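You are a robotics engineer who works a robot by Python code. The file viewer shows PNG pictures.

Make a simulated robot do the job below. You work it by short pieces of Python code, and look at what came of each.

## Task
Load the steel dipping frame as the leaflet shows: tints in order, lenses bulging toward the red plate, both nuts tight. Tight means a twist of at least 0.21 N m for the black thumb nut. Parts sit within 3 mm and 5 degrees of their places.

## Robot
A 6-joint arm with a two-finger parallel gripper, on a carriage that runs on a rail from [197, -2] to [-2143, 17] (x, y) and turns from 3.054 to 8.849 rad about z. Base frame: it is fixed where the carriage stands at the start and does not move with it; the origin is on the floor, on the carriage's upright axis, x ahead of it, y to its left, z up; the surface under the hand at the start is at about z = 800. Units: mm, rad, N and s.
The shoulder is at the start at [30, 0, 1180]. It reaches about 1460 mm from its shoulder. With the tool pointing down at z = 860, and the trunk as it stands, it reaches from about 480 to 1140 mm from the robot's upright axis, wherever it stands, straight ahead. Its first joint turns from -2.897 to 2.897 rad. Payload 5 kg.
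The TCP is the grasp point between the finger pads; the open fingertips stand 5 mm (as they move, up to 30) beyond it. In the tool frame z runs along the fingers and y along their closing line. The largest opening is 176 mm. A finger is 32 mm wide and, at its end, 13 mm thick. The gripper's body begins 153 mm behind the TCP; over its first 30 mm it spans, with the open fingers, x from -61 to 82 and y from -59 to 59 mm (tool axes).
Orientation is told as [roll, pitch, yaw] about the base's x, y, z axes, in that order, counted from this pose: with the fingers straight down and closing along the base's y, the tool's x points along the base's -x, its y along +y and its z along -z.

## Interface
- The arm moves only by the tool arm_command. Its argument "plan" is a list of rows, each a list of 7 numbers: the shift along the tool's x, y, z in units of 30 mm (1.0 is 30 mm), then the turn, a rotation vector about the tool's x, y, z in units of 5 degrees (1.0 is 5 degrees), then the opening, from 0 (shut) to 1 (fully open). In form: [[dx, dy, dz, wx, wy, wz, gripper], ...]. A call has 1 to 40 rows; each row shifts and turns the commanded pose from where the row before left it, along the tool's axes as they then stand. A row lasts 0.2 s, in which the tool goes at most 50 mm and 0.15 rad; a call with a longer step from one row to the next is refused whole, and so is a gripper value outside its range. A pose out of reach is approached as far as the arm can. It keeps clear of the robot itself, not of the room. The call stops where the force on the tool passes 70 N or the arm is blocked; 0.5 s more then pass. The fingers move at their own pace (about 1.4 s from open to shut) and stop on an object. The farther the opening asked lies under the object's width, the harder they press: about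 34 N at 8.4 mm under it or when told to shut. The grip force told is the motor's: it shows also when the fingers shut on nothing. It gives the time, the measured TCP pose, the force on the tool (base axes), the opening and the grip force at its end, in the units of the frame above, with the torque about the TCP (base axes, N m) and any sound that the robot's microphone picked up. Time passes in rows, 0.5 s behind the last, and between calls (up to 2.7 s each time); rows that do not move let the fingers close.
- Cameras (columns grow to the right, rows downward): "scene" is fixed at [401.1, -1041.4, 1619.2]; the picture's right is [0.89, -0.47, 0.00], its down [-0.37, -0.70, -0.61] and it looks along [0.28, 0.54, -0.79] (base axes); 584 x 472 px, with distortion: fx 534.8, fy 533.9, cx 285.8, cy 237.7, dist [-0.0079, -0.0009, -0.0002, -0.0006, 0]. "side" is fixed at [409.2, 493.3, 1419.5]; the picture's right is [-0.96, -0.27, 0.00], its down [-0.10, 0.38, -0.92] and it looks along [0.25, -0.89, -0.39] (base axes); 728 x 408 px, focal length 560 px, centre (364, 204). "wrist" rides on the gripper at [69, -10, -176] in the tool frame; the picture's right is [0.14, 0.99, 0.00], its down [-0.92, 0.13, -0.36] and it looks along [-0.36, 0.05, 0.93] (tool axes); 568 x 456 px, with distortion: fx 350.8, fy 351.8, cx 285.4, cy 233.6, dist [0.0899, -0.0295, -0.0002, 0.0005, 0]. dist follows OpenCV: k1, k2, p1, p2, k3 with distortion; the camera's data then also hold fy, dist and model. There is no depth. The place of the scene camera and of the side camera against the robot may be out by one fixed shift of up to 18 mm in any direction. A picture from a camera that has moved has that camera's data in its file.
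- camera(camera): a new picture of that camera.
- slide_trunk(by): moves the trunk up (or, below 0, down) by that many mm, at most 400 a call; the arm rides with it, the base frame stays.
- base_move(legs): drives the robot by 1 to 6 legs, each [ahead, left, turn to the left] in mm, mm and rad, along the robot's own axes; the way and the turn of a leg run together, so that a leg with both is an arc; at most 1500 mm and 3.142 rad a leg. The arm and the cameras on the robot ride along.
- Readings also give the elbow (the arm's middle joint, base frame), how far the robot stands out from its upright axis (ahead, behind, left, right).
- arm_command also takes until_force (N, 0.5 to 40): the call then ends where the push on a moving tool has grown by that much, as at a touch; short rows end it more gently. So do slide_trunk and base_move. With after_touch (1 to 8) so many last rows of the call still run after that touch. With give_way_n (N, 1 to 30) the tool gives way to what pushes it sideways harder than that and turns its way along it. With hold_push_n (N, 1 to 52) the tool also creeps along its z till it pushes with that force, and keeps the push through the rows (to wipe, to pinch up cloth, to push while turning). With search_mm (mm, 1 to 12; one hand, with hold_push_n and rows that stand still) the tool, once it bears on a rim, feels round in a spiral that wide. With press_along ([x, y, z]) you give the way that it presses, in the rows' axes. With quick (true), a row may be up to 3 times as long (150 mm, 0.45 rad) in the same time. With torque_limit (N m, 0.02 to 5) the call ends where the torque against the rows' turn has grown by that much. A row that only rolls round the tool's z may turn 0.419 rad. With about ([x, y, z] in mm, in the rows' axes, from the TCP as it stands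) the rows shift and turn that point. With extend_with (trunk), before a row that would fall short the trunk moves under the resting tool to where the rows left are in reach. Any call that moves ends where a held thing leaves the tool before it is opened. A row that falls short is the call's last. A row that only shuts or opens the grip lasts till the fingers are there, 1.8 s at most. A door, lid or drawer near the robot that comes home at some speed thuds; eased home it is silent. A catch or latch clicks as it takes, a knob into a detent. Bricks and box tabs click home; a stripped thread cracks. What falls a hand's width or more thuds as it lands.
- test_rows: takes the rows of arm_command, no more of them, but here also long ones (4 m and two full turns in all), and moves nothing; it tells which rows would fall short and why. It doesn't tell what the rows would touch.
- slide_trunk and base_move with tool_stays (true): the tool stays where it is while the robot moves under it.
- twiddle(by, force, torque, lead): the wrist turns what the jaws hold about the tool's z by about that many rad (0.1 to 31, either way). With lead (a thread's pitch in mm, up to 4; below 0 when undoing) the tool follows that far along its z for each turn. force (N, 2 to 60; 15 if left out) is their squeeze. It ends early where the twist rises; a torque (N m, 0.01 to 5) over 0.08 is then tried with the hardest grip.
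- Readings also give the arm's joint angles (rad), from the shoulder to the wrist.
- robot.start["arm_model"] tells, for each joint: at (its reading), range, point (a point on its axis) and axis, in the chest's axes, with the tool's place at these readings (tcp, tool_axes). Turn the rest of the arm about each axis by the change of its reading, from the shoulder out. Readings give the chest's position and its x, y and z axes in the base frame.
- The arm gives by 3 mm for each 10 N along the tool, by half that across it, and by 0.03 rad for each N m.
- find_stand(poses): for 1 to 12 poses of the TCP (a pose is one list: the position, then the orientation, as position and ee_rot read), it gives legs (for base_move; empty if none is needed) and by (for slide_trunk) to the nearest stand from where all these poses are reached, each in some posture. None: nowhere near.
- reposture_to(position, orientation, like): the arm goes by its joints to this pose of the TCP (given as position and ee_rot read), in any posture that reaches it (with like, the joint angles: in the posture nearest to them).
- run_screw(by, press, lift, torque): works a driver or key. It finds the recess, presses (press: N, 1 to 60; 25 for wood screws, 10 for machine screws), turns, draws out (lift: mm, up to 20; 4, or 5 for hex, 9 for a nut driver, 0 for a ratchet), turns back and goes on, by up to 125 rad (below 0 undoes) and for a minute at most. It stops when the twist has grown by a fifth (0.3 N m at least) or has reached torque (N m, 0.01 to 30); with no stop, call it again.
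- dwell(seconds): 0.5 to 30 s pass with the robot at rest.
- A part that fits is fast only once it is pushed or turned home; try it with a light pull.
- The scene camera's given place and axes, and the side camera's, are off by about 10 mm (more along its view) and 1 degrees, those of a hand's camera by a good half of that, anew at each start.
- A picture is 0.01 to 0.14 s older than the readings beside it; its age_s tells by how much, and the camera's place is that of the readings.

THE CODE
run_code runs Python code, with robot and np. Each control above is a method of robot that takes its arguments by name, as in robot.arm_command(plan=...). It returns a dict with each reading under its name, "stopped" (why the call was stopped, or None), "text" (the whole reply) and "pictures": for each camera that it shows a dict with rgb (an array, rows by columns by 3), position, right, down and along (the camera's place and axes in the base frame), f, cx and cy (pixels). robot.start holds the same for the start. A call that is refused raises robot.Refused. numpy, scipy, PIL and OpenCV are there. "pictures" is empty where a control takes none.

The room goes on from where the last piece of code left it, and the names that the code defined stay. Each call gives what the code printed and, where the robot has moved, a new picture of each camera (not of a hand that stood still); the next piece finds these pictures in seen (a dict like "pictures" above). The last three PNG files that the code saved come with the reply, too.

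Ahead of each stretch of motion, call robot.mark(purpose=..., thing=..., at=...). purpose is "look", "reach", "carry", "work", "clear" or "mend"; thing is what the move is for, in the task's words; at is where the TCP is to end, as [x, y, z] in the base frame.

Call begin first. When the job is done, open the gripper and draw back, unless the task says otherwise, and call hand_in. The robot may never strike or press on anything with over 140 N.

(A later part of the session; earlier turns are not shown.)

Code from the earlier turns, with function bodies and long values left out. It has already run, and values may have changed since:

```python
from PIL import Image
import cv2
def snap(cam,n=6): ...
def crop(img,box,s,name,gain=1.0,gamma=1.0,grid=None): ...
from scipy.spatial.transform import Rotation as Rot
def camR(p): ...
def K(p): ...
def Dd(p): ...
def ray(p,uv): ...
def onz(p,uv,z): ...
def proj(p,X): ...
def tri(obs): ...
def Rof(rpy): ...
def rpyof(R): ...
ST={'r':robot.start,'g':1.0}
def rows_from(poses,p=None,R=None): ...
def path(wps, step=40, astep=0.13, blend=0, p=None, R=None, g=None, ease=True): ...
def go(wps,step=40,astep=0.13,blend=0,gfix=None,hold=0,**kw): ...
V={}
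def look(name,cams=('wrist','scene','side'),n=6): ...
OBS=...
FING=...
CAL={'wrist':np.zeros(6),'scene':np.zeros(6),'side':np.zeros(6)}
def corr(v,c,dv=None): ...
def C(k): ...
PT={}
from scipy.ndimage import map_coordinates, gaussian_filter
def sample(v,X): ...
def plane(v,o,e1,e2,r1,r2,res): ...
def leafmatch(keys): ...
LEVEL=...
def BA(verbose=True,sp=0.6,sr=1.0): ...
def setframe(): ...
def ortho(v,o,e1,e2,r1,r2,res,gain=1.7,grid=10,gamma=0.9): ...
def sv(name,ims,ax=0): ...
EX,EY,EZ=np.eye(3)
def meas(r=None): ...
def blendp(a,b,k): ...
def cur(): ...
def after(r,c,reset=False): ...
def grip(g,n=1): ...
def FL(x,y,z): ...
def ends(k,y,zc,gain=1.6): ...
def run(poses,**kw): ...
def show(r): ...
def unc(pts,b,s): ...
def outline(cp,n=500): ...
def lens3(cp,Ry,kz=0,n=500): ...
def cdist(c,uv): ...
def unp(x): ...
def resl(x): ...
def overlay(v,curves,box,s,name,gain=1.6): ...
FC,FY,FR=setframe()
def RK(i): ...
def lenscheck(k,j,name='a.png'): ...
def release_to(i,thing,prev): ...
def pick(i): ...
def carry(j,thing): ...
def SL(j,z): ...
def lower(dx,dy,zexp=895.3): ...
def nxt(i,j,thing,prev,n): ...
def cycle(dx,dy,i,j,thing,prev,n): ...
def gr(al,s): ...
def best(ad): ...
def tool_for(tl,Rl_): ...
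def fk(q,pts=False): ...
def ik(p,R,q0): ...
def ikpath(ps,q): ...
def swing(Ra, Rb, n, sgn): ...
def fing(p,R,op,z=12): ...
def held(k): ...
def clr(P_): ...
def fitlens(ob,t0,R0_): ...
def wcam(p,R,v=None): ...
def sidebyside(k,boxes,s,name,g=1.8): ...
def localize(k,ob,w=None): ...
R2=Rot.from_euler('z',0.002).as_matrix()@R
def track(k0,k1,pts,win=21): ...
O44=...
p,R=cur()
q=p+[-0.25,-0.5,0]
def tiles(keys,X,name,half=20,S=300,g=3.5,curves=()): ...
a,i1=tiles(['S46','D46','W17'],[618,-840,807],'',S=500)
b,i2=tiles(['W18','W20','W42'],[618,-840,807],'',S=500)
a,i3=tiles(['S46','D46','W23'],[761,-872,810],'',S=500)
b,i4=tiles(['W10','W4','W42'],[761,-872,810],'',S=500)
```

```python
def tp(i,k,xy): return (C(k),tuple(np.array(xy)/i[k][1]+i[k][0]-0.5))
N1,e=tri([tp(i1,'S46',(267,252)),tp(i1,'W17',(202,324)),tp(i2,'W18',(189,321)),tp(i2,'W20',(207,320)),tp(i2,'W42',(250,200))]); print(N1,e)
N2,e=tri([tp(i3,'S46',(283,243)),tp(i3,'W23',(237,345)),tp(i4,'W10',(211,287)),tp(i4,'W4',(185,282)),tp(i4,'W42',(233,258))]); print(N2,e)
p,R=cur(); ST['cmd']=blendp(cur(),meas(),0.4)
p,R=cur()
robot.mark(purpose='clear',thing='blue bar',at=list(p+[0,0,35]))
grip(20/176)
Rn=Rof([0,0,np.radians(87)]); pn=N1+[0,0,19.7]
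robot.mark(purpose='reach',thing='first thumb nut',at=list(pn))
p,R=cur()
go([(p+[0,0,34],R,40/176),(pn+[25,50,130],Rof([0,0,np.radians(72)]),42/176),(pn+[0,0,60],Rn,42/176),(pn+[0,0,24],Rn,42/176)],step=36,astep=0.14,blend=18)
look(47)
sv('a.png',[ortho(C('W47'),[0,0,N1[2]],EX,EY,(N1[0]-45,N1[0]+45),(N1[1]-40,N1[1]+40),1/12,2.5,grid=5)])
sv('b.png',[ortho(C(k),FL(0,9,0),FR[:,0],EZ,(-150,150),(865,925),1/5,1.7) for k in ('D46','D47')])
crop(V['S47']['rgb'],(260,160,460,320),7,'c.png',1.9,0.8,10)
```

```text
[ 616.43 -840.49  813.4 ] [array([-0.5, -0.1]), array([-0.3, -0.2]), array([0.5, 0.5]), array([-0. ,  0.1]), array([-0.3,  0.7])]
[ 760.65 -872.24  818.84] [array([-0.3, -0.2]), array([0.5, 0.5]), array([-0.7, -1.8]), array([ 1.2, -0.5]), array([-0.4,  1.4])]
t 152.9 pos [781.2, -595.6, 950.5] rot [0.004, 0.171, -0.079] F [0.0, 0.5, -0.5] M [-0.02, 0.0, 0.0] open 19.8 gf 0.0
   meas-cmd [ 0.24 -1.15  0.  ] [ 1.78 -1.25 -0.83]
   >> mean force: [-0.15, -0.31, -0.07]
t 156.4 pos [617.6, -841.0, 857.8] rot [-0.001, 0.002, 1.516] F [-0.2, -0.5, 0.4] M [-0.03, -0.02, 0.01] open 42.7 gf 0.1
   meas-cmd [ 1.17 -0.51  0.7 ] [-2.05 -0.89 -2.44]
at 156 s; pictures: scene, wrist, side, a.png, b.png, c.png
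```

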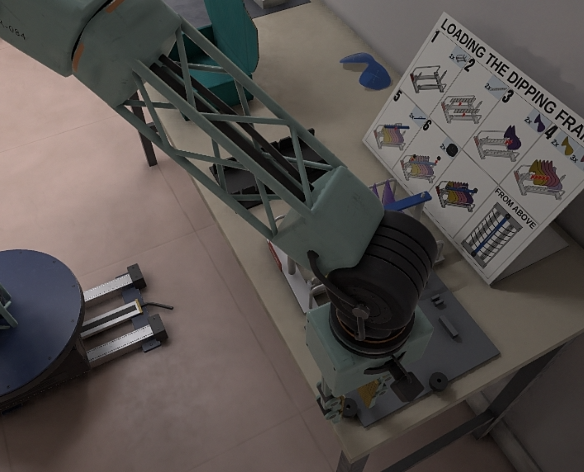

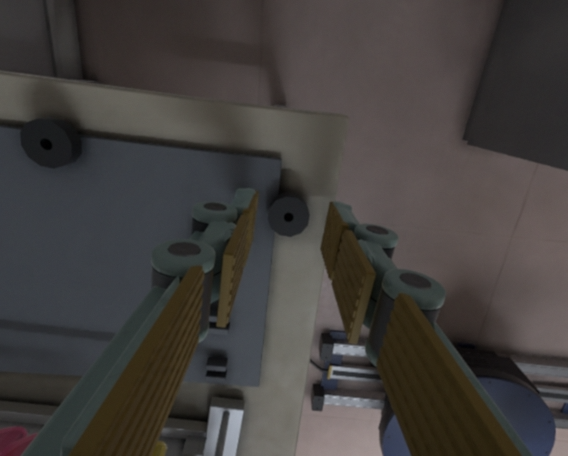

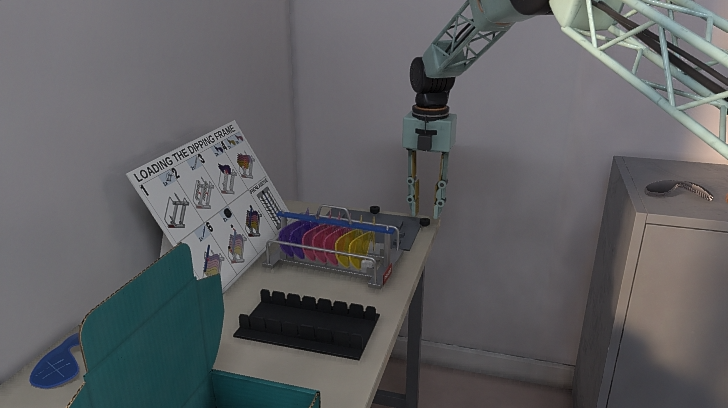

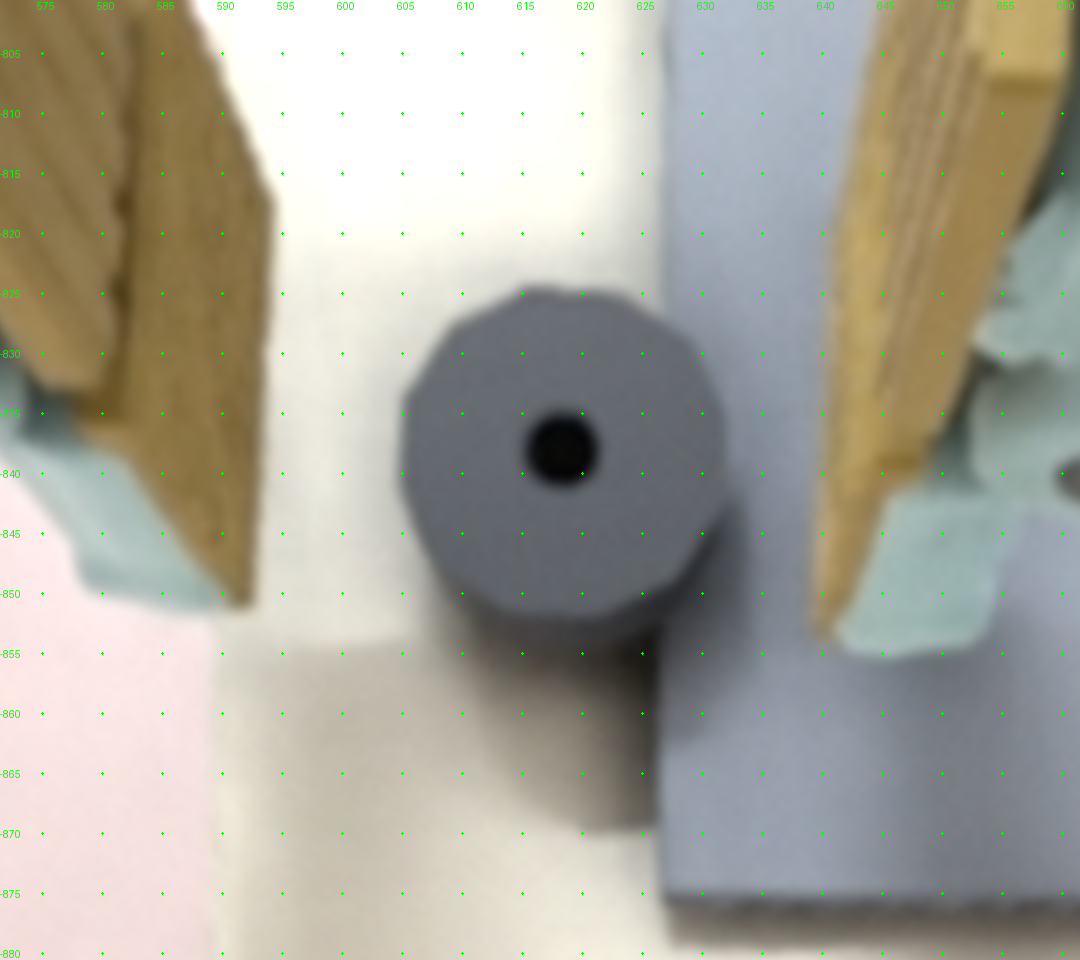

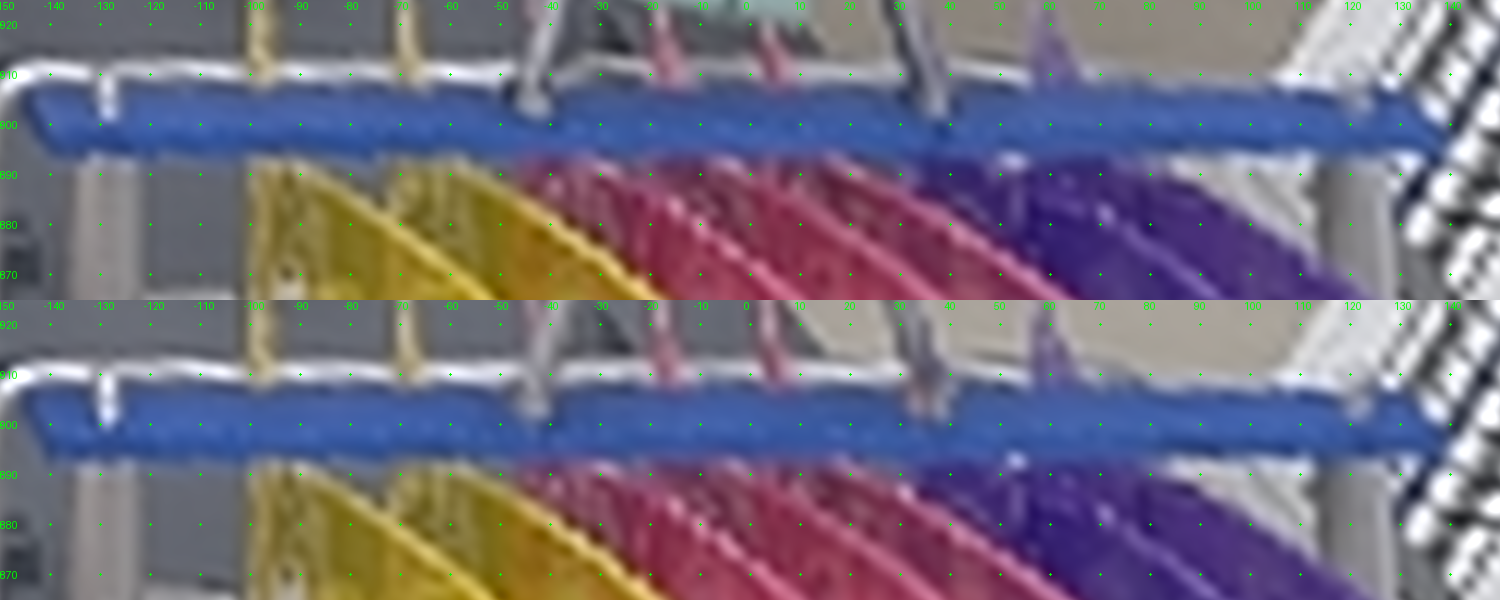

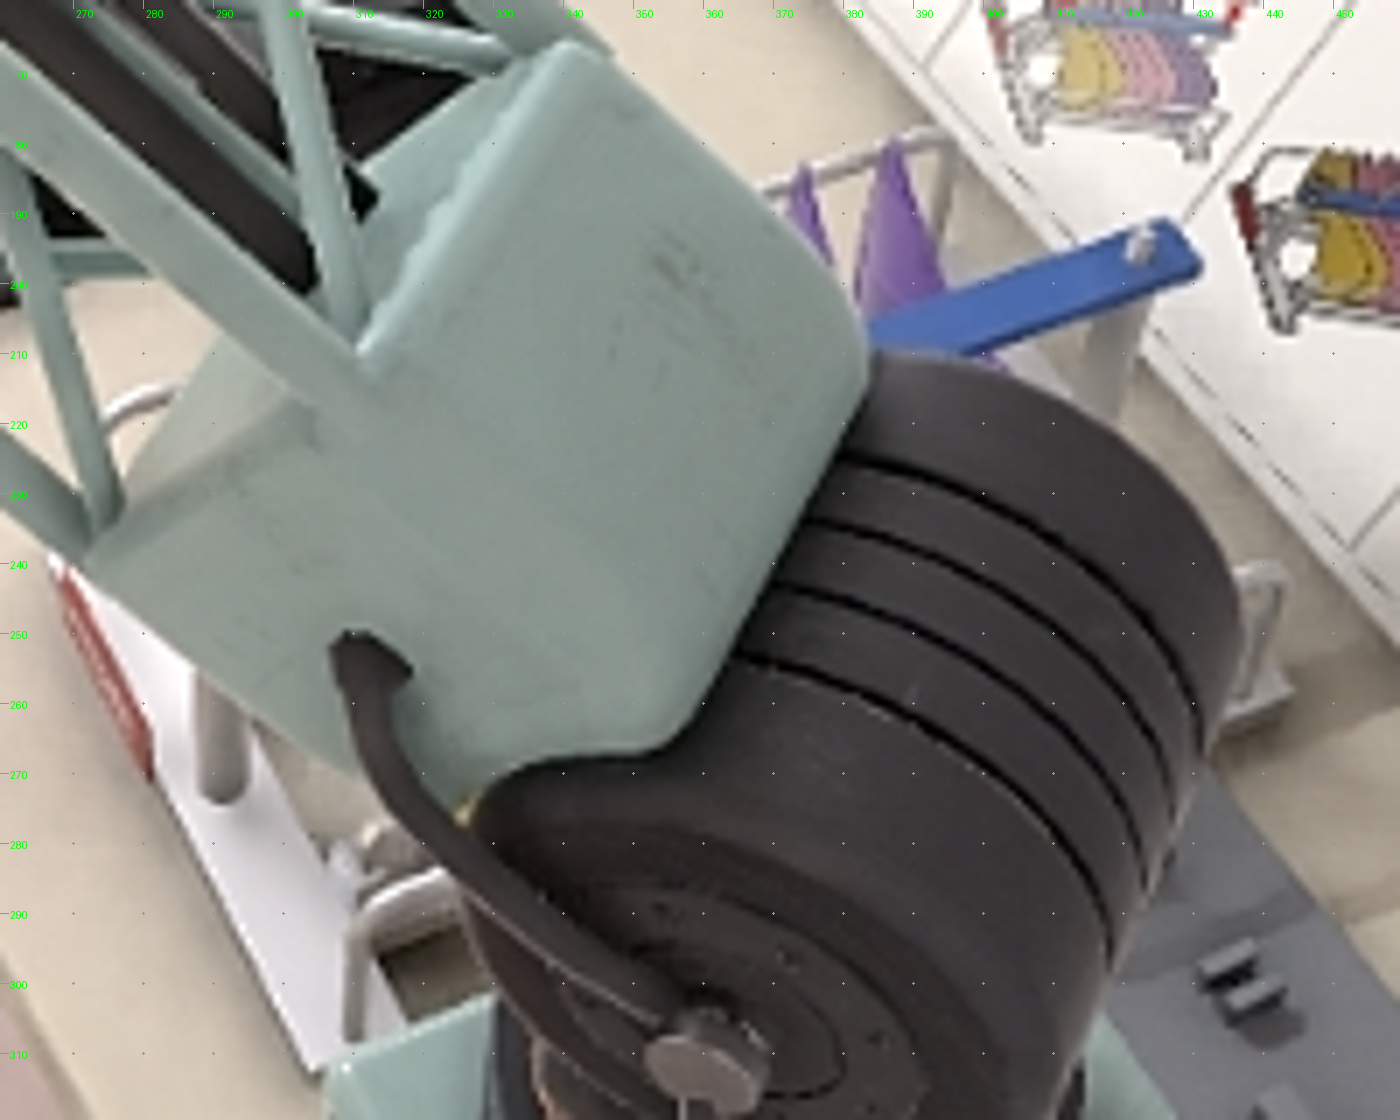

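```python
def darkc(k,uv,r=7):
    a=np.asarray(V[k]['rgb']).mean(-1); c=np.array(uv,float)
    for it in range(4):
        y,x=np.mgrid[int(c[1])-r:int(c[1])+r+2,int(c[0])-r:int(c[0])+r+2]; m=np.hypot(x-c[0],y-c[1])<=r; s=a[y,x]
        lo,hi=s[m].min(),np.percentile(s[m],80); w=np.clip((hi-s)/(hi-lo)-0.3,0,0.5)*m; c=np.array([(w*x).sum(),(w*y).sum()])/w.sum()
    return tuple(c)
OBS['N1']={'S0':tp(i1,'S46',(267,252))[1],'W47':darkc('W47',(288,217),8),'W42':darkc('W42',(255.5,9),8)}
for k in ('W17','W18','W20'): OBS['N1'][k]=darkc(k,proj(C(k),N1),5)
for k,rr in (('W47',9),('W42',8),('W23',4),('W4',8),('W10',8)): OBS['N2'][k]=darkc(k,proj(C(k),N2),rr)
a,j1=tiles(['W47','W42','W17'],[625.7,-876.1,801.7],'',half=12,S=450,g=2.5)
b,j2=tiles(['W47','W42','W17'],PT['T1'],'',half=12,S=450,g=2.5)
c,j3=tiles(['W47','W42','W10'],PT['F1'],'',half=12,S=450,g=2.5)
sv('a.png',[a,b,c]); print(j1,j2,j3)
```

```text
{'W47': ((260, 132), 10.227272727272727), 'W42': ((183, 1), 11.25), 'W17': ((49, 403), 18.75)} {'W47': ((242, 365), 13.235294117647058), 'W42': ((447, 47), 11.842105263157896), 'W17': ((17, 243), 15.0)} {'W47': ((227, 388), 13.235294117647058), 'W42': ((473, 64), 11.842105263157896), 'W10': ((441, 1), 9.375)}
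at 156 s; pictures: a.png
```

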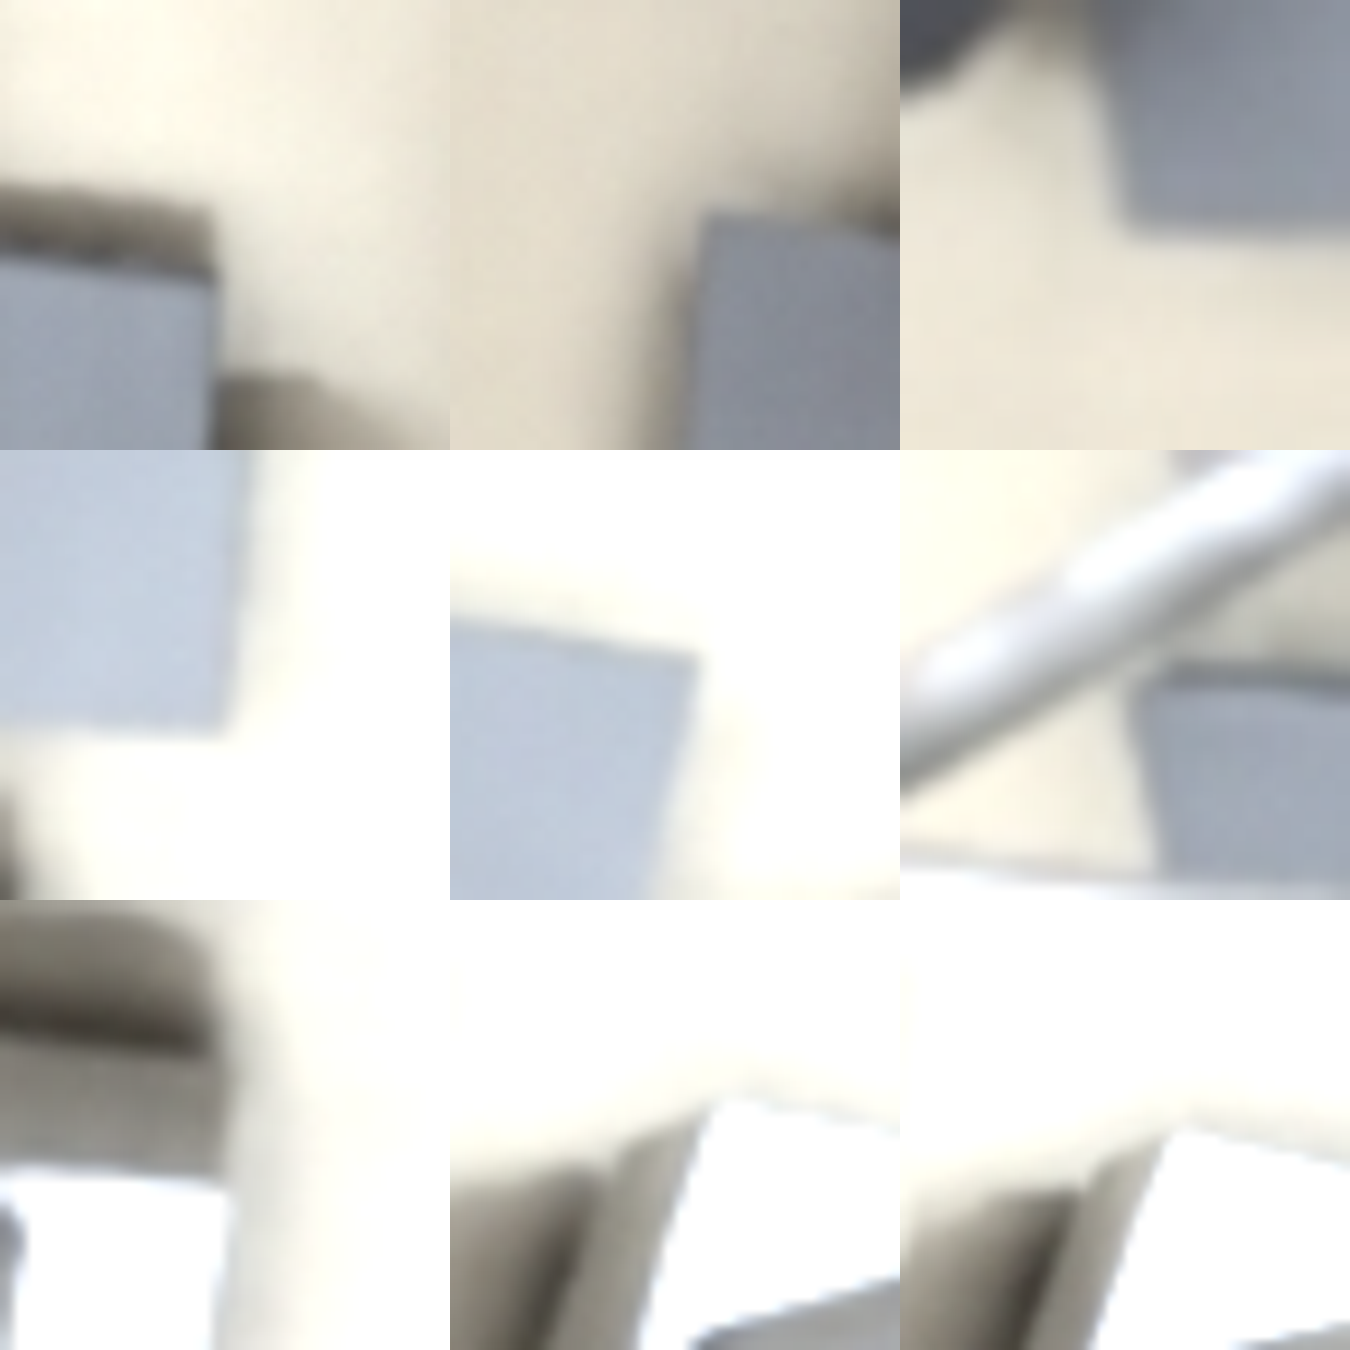

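```python
OBS['T4']={'S0':(364,426.6),'W47':tp(j1,'W47',(218,285))[1],'W42':tp(j1,'W42',(253,210))[1],'W17':tp(j1,'W17',(224,235))[1]}
OBS['T1'].update({'W47':tp(j2,'W47',(230,287))[1],'W42':tp(j2,'W42',(252,206))[1],'W17':tp(j2,'W17',(222,235))[1]})
OBS['F1'].update({'W47':tp(j3,'W47',(231,287))[1],'W42':tp(j3,'W42',(268,195))[1],'W10':tp(j3,'W10',(275,228))[1]})
for n,uv in O44.items(): OBS[n]['W44']=uv
OBS['L3']['W37']=(213.2,74.5); OBS['L1']['W37']=(371.8,186.8); OBS['R3']['W38']=None; del OBS['R3']['W38']
OBS['L3']['W38']=(190.4,57.0); OBS['L1']['W38']=(349.3,169.6)
OBS['SF']['W17']=(375.4,235.0)
LEVEL[0].append('T4')
FING+= [('W47',1,1,tuple(proj(C('W47'),[592.5,-851.3,N1[2]]))),('W47',-1,1,tuple(proj(C('W47'),[594.4,-817,N1[2]]))),('W47',1,-1,tuple(proj(C('W47'),[639.1,-854,N1[2]])))]
for k in V: 
    if 'tp0' not in V[k]: V[k]['tp0']=V[k]['tp']
PT0=dict(PT); CAL0=dict(CAL)
BA(verbose=False,sp=0.9,sr=2.0)
for n in ['SN','SF','N1','N2','T1','T4','F1']: print(n,PT[n],PT[n]-PT0.get(n,PT[n]))
he=corr(ST['HE'],CAL['wrist']); print(he['position'])
def totool(k,X):
    v=C(k); return he['position']+camR(he)@camR(v).T@(np.array(X)-v['position'])
print('nut in tool',totool('W47',PT['N1']),'tray',totool('W47',PT['T4']))
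```

```text
cal {'wrist': array([-4.43, -1.55, -1.54, -3.7 ,  5.13, -9.59]), 'scene': array([ 12.52,   6.78,   7.78, -11.76,  -7.79,   5.58]), 'side': array([-1.72, -0.74, 10.49,  3.94, -0.11, -0.28])} sd wrist [0.32 0.54 0.94 1.24 1.27 1.27]
dv {'W0': array([ 0.13,  0.14,  0.48, -0.69, -0.68,  0.44]), 'W1': array([-0.33,  0.3 , -0.28, -0.02,  0.01,  0.88]), 'W10': array([-0.33, -0.86, -0.88, -0.22, -0.19, -0.16]), 'W15': array([-0.17, -0.34,  0.49, -0.68,  1.16,  0.31]), 'W17': array([-0.58, -0.6 , -0.32,  1.12, -0.77, -0.93]), 'W18': array([ 0.25, -0.16, -0.03, -0.03, -0.13,  0.48]), 'W2': array([-1.37, -0.25,  0.25, -0.73,  0.3 ,  0.31]), 'W20': array([ 0.08,  0.12, -0.19,  0.28, -0.24, -0.03]), 'W23': array([ 0.23, -0.22,  0.24, -0.44, -0.06,  0.35]), 'W3': array([-0.06,  0.77, -0.9 ,  1.41,  0.69, -0.7 ]), 'W37': array([ 0.1 , -0.12, -0.54,  0.39,  1.2 , -0.37]), 'W38': array([0.32, 0.2 , 0.13, 0.32, 0.38, 0.15]), 'W4': array([ 0.44,  1.01,  1.42,  0.56, -0.79,  0.96]), 'W42': array([ 1.04,  0.26,  0.14, -0.04, -0.31, -1.86]), 'W44': array([-0.06, -0.17,  0.57, -1.3 ,  0.85,  0.19]), 'W47': array([ 0.02, -0.76, -0.71, -0.09,  0.1 , -0.68])}
finger [15.96 -0.02  2.47 12.05 26.14 26.72] ['1', '2', '3', '47']
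D0 38 rms 0.27 {'F6': array([0.64, 0.94])}
S0 56 rms 0.25 {}
W0 16 rms 0.16 {}
W1 39 rms 0.3 {'F1': array([ 0.49, -1.02])}
W10 2 rms 0.13 {}
W15 7 rms 0.15 {}
W17 4 rms 0.13 {}
W18 1 rms 0.06 {}
W2 34 rms 0.23 {}
W20 1 rms 0.05 {}
W23 1 rms 0.1 {}
W3 14 rms 0.26 {}
W37 2 rms 0.17 {}
W38 2 rms 0.26 {}
W4 5 rms 0.25 {}
W42 5 rms 0.25 {}
W44 7 rms 0.3 {}
W47 5 rms 0.21 {}
fe [[-0.38  0.2   0.06  0.63  0.03 -0.49  0.31 -0.26 -0.09 -0.39 -0.27  0.34  0.11 -0.17 -0.1   0.49]
 [ 0.15 -0.2   0.19 -0.81  0.29  0.02 -0.79  0.7   0.42  0.05 -0.49  0.81 -0.12 -0.21  0.13  0.27]]
SN [ 658.39 -582.25  907.84] [0.2  0.85 1.89]
SF [ 908.47 -601.99  907.78] [-0.26  0.93  1.88]
N1 [ 617.88 -839.05  815.57] [0. 0. 0.]
N2 [ 760.99 -871.07  821.29] [-0.06  1.59  2.02]
T1 [ 627.44 -684.68  804.01] [0.37 1.13 2.33]
T4 [ 626.05 -873.76  804.09] [0. 0. 0.]
F1 [ 637.85 -666.7   811.46] [0.12 1.12 2.38]
[  70.46  -13.95 -177.01]
nut in tool [-2.6  -0.68 41.9 ] tray [ 31.62 -10.72  53.38]
at 156 s; pictures: none, as the robot has not moved
```

```python
p,R=cur()
r=go([(p+R@[-2.6,-0.68,22.0],R,36/176)],step=9,until_force=3)
if not r['stopped']: grip(0)
look(48)
def toolview(k,z,half=30,g=2.5,res=1/12):
    v=dict(he); v['rgb']=V[k]['rgb']; return ortho(v,[0,0,z],EY,EX,(-half,half),(-half,half),res,g,grid=5)
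sv('a.png',[toolview('W48',19.9),toolview('W48',26.3)],1)
crop(V['D48']['rgb'],(395,190,455,240),16,'b.png',2,0.8,10)
```

```text
t 158.0 pos [617.7, -839.2, 835.9] rot [-0.001, 0.002, 1.516] F [-0.7, -0.4, 0.1] M [0.05, -0.02, -0.01] open 35.8 gf 0.2
   meas-cmd [ 0.26 -1.18  0.69] [-1.71 -0.74 -2.03]
t 158.8 pos [617.7, -839.1, 835.8] rot [-0.001, 0.002, 1.518] F [-1.0, 0.8, -0.7] M [0.0, 0.0, -0.05] open 26.9 gf 33.8
   meas-cmd [ 0.22 -0.91  0.49] [-1.46 -0.64  0.26]
   >> mean force: [0.4, 0.09, 0.22]
at 159 s; pictures: scene, wrist, side, a.png, b.png
```

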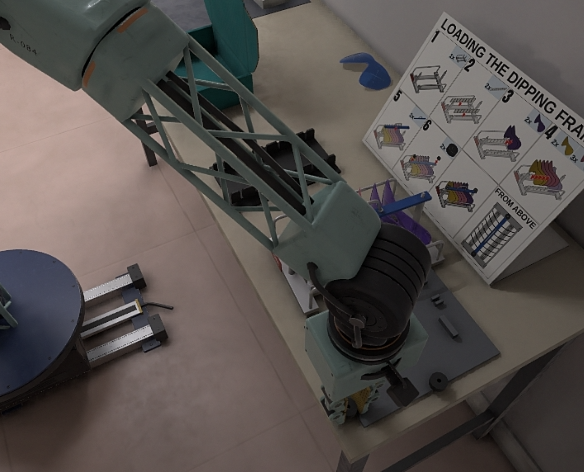

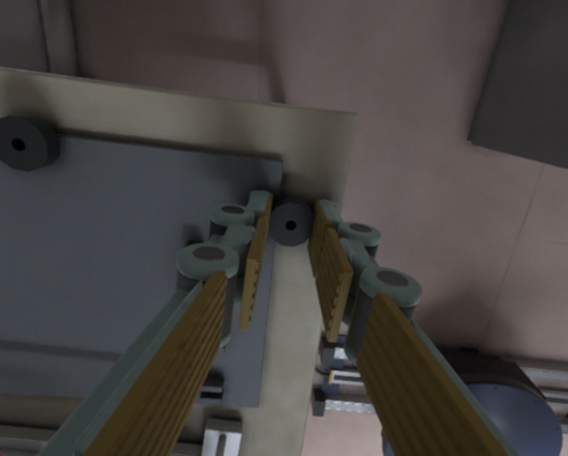

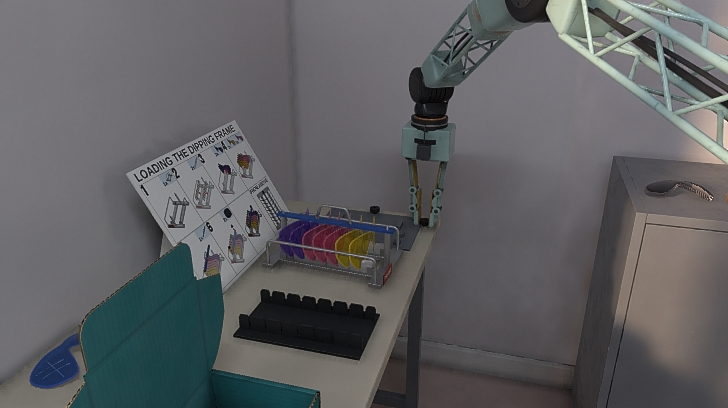

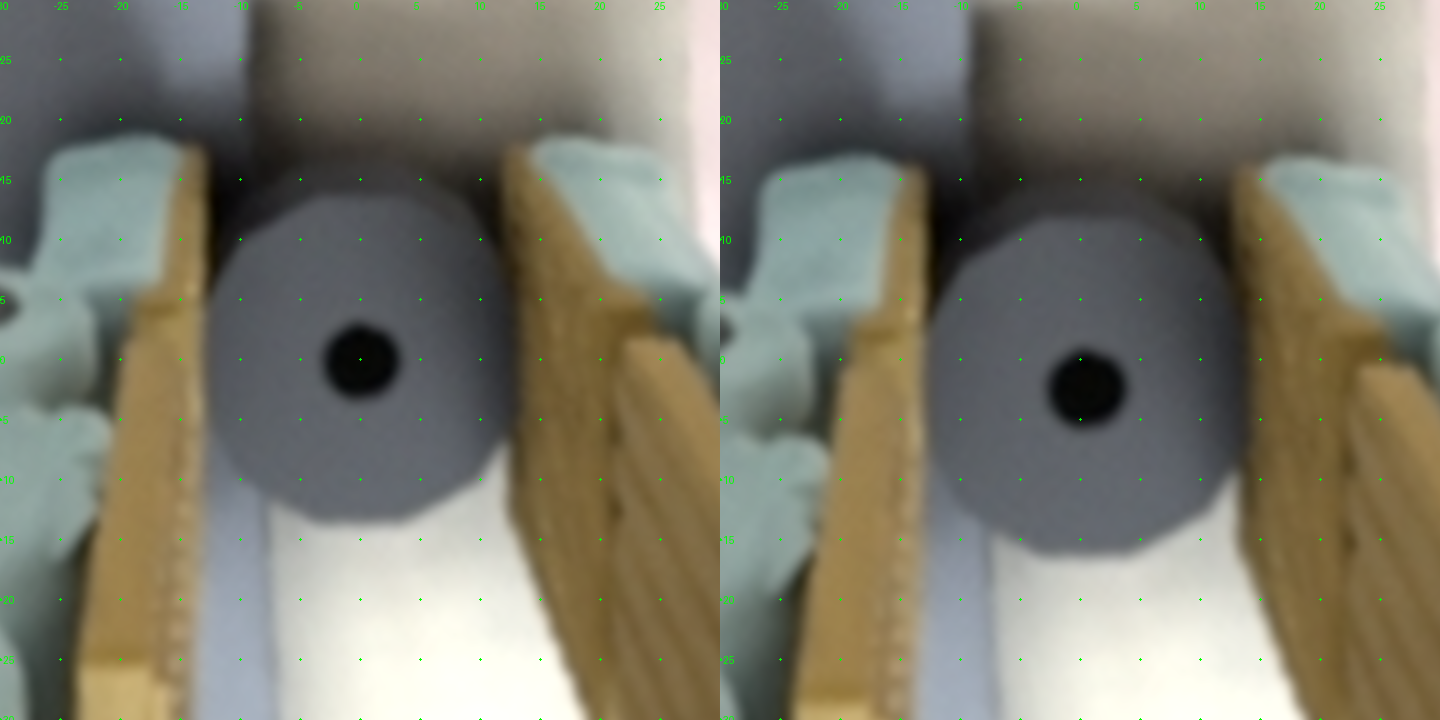

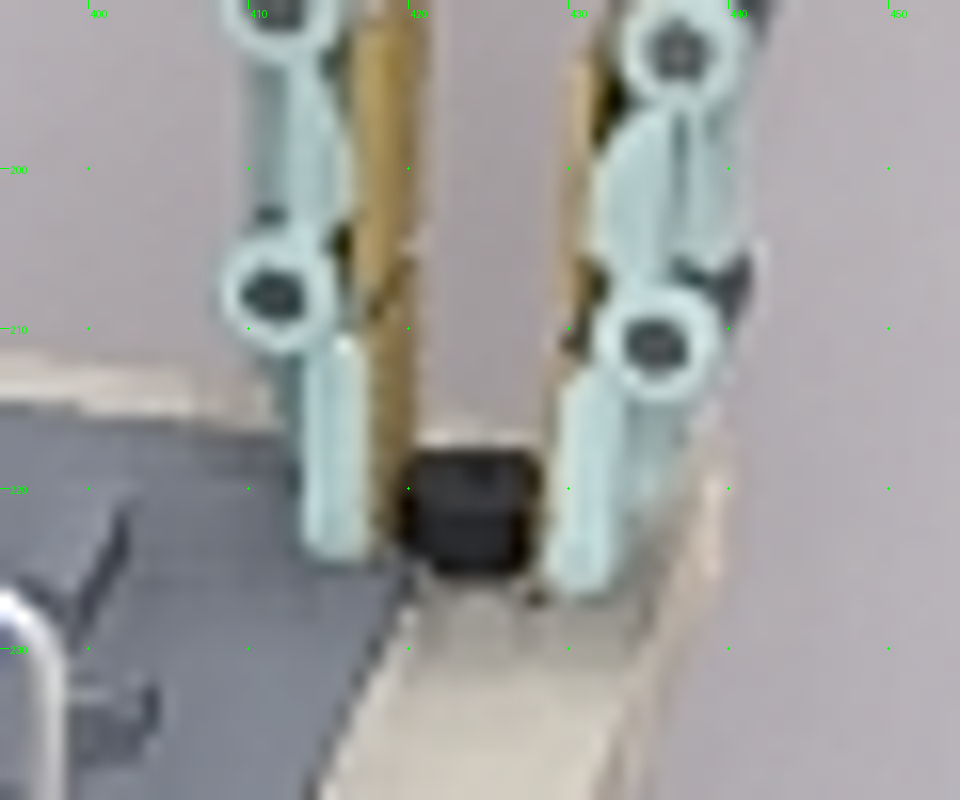

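```python
import inspect
print(cur(), meas(), ST['g'], ST.get('n'))
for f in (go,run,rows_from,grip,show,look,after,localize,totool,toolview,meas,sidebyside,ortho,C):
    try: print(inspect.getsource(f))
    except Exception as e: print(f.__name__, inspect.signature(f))
for k,v in PT.items(): print(k,np.round(v,1))
print(he)
print(ST['r']['text'])
```

```text
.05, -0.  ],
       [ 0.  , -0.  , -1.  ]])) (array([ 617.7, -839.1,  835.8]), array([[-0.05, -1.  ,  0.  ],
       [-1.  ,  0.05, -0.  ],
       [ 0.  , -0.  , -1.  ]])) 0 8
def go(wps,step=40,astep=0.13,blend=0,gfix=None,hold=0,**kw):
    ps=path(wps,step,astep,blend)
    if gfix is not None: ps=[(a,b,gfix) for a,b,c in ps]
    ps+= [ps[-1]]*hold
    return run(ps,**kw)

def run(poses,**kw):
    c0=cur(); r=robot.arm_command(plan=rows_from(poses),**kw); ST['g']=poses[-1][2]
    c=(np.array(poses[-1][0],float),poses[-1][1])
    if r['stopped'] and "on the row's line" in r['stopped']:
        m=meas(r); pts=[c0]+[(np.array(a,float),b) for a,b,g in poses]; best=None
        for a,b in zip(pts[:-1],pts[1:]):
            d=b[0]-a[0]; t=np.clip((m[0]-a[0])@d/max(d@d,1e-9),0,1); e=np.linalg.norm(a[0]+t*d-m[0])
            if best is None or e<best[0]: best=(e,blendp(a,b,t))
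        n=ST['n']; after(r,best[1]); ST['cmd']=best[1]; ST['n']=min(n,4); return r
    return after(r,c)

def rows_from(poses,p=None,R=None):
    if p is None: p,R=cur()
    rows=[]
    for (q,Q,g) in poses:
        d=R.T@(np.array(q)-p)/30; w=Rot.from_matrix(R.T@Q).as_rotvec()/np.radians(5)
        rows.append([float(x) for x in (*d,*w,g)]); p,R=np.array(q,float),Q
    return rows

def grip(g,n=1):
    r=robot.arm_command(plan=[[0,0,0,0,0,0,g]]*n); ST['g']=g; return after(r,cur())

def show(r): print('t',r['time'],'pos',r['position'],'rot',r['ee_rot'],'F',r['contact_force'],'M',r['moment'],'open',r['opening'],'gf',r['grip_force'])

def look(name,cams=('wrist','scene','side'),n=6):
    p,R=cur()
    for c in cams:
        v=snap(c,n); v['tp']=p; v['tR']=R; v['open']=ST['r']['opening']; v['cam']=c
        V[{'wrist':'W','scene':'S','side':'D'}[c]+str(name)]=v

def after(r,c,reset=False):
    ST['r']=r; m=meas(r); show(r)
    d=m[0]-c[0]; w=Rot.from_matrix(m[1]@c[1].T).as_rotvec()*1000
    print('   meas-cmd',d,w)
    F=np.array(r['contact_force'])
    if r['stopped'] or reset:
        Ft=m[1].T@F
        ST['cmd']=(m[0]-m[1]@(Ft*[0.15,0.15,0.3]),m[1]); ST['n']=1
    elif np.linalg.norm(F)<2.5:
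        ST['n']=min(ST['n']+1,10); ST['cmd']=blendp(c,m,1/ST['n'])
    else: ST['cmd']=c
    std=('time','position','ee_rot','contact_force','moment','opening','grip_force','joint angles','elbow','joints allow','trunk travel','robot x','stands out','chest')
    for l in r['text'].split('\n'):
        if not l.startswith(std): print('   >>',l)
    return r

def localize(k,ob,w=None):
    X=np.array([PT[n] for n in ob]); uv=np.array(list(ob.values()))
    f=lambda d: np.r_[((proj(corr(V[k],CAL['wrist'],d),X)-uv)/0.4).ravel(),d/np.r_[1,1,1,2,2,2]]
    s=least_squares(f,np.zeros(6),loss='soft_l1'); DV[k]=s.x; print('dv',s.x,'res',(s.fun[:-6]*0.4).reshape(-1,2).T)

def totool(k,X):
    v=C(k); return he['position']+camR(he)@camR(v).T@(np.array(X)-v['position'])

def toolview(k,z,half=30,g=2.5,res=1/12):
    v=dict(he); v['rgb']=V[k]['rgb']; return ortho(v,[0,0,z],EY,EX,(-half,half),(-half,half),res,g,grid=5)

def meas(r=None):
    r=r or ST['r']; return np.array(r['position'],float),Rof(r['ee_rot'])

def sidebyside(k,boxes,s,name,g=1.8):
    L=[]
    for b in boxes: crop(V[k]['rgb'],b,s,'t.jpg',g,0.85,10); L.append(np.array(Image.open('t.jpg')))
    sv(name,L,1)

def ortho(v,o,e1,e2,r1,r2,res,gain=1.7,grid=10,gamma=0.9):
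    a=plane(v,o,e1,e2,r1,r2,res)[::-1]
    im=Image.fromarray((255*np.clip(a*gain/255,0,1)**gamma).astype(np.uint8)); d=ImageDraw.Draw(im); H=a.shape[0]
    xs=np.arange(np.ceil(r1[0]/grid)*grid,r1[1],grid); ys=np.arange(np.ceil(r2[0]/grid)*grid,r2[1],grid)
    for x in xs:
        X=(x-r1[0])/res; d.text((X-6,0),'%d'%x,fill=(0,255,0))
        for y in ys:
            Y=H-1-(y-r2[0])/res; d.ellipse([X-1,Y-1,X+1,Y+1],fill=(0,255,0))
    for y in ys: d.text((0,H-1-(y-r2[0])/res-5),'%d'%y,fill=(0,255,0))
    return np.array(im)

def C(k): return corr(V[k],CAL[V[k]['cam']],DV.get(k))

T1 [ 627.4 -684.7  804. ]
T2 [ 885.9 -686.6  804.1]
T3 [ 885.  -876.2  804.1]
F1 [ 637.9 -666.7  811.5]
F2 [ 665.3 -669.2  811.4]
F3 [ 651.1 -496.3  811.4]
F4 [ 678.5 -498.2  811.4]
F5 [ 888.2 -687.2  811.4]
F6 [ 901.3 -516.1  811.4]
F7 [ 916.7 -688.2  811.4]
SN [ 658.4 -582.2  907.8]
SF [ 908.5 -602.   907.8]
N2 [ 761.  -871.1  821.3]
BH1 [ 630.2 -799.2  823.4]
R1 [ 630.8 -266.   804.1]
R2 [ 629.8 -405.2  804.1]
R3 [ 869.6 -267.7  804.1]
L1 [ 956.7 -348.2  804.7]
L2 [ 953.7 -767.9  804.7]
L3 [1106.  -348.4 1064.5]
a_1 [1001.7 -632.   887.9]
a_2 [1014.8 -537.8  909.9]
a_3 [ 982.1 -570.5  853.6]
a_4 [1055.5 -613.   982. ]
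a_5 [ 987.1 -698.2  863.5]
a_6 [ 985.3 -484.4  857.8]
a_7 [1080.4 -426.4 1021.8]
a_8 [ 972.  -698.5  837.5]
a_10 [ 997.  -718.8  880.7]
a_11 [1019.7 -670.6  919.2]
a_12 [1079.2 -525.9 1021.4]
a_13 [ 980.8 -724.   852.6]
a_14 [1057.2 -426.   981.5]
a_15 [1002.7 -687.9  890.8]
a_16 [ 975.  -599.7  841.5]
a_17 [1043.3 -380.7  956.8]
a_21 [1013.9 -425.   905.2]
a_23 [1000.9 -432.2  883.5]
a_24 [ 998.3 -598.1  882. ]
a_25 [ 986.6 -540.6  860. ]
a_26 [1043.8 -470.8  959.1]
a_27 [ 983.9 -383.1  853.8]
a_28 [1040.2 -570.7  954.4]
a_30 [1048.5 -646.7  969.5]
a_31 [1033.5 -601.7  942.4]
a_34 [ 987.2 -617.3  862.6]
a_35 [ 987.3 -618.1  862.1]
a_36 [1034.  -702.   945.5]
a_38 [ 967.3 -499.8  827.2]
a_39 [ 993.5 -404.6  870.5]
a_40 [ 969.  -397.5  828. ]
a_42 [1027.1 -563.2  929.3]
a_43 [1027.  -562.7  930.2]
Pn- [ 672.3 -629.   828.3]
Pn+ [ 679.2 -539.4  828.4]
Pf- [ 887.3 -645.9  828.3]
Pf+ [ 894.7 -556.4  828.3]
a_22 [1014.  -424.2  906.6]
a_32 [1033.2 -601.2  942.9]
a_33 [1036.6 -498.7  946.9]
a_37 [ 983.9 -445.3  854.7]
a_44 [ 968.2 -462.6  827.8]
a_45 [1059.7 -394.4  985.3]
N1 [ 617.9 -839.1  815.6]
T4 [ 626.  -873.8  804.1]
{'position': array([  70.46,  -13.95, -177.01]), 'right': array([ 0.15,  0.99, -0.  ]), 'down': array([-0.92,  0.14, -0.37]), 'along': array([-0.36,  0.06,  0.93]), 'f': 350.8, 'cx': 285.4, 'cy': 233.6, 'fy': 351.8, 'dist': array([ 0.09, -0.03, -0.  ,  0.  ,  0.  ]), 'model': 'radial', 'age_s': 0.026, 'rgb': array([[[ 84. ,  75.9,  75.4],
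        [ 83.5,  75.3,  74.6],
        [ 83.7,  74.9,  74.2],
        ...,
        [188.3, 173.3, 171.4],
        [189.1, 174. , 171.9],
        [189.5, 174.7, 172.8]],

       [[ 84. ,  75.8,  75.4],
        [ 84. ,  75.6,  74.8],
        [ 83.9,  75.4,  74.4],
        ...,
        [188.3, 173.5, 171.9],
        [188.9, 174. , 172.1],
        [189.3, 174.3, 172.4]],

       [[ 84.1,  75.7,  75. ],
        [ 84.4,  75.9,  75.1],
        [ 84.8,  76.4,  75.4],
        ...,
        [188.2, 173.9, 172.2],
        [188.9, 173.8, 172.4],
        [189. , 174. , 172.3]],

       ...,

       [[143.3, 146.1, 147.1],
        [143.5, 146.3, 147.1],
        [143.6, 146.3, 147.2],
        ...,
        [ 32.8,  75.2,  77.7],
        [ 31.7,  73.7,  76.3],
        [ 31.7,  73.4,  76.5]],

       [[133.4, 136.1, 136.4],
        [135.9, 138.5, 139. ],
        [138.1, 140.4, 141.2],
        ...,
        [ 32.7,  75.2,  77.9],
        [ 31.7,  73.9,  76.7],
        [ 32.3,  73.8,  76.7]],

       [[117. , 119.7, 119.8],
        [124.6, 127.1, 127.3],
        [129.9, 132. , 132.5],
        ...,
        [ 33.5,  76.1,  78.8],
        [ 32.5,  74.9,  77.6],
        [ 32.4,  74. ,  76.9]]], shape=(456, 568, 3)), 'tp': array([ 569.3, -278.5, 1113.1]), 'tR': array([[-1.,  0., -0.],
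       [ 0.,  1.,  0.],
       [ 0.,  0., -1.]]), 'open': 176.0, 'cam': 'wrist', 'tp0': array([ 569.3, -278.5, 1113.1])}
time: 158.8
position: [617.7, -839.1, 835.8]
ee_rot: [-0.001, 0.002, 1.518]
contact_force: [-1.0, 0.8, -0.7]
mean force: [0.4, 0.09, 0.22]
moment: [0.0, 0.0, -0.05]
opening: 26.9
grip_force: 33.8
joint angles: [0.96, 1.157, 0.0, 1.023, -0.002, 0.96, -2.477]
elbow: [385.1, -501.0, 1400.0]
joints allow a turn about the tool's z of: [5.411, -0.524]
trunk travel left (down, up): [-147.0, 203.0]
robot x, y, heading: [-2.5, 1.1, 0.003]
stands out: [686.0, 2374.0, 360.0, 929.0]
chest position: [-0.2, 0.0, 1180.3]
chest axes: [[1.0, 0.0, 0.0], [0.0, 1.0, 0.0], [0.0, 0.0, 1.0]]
at 159 s; pictures: none, as the robot has not moved
```

```python
look(49)
for k in ('W49','S49','D49'):
    a=V[k]['rgb']; im=Image.fromarray((255*np.clip(a*1.3/255,0,1)**0.9).astype(np.uint8)); im=im.resize((im.width*2,im.height*2),Image.BICUBIC); im.save(k+'.png')
```

```text
at 159 s; pictures: W49.png, S49.png, D49.png
```

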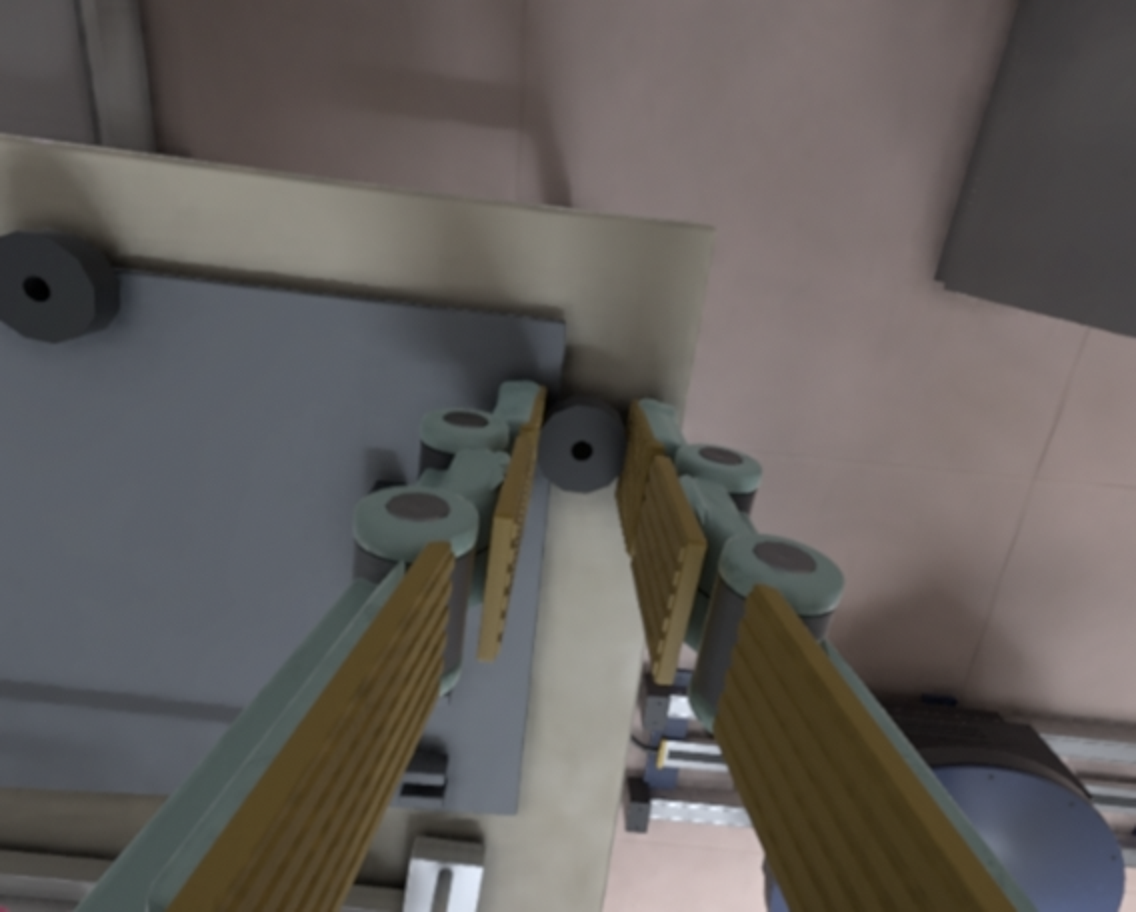

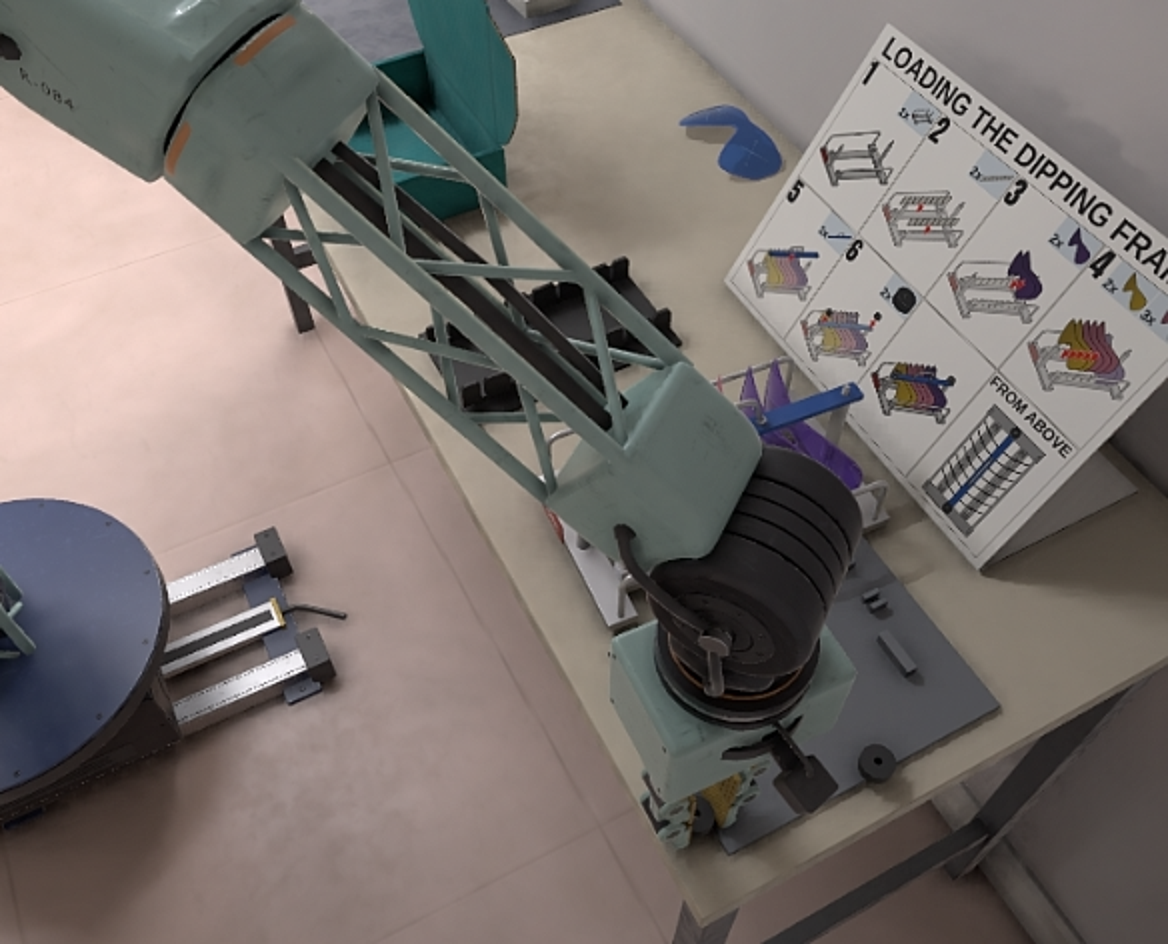

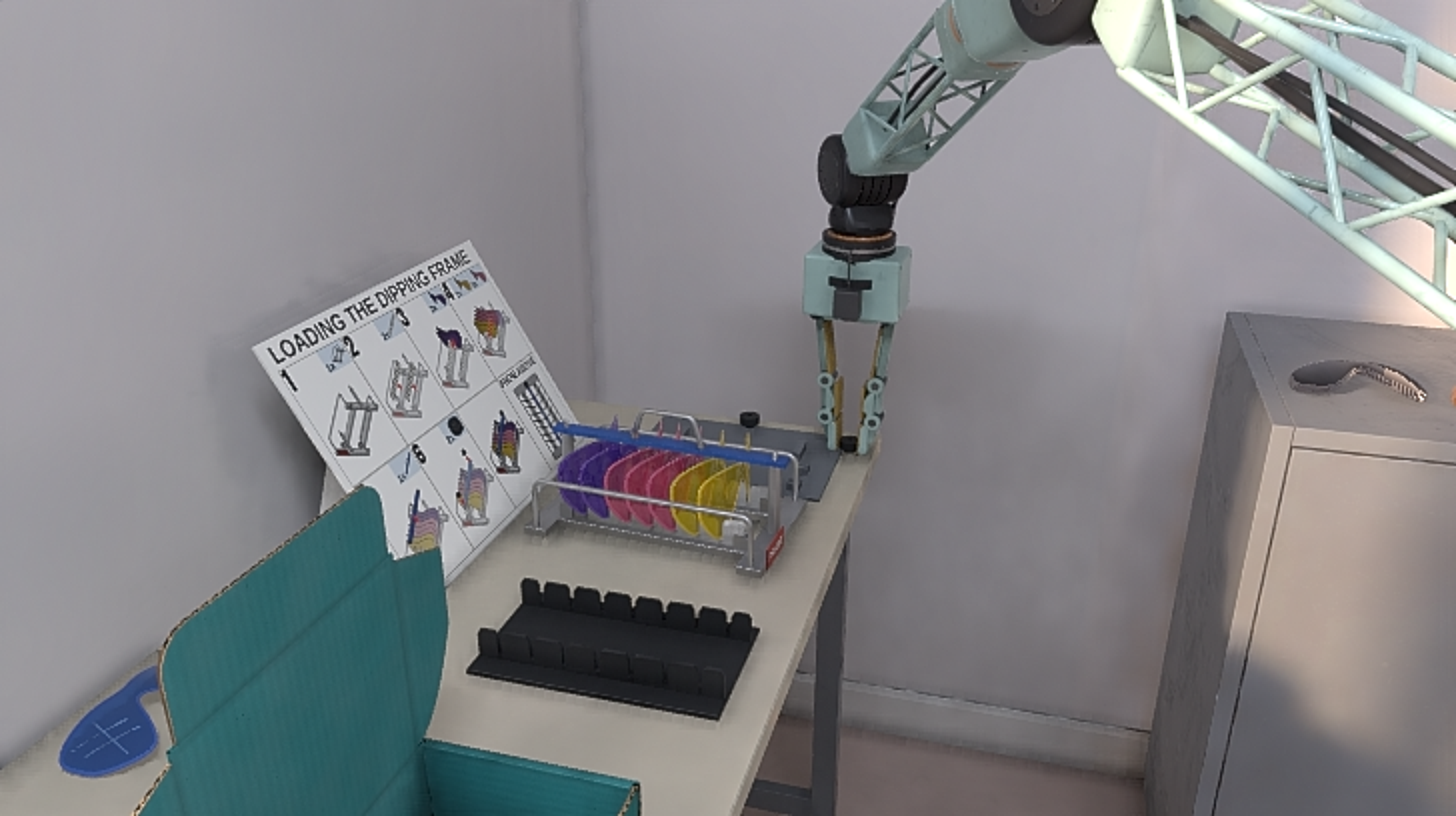

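```python
SN=PT['SN']
tg=np.array([SN[0],SN[1],957.])+Rn[:,0]*30
robot.mark(purpose='carry',thing='black thumb nut',at=[float(SN[0]),float(SN[1]),944.])
p0=cur()[0]
r=go([(p0+[0,0,70],Rn,0),([636,-735,968],Rn,0),(tg,Rn,0)],step=40,blend=35,hold=2)
look(50)
a=V['W50']['rgb']; Image.fromarray((255*np.clip(a*1.4/255,0,1)**0.9).astype(np.uint8)).resize((1136,912),Image.BICUBIC).save('a.png')
crop(a,(250,190,340,310),9,'b.png',1.8,0.85,10)
```

```text
t 161.2 pos [656.0, -612.3, 956.7] rot [0.001, 0.0, 1.518] F [-0.5, 2.0, 0.0] M [0.03, 0.0, 0.0] open 26.9 gf 33.5
   meas-cmd [-0.82 -0.09 -0.3 ] [ 0.05  1.   -0.44]
   >> mean force: [0.04, 0.29, -0.37]
at 161 s; pictures: scene, wrist, side, a.png, b.png
```

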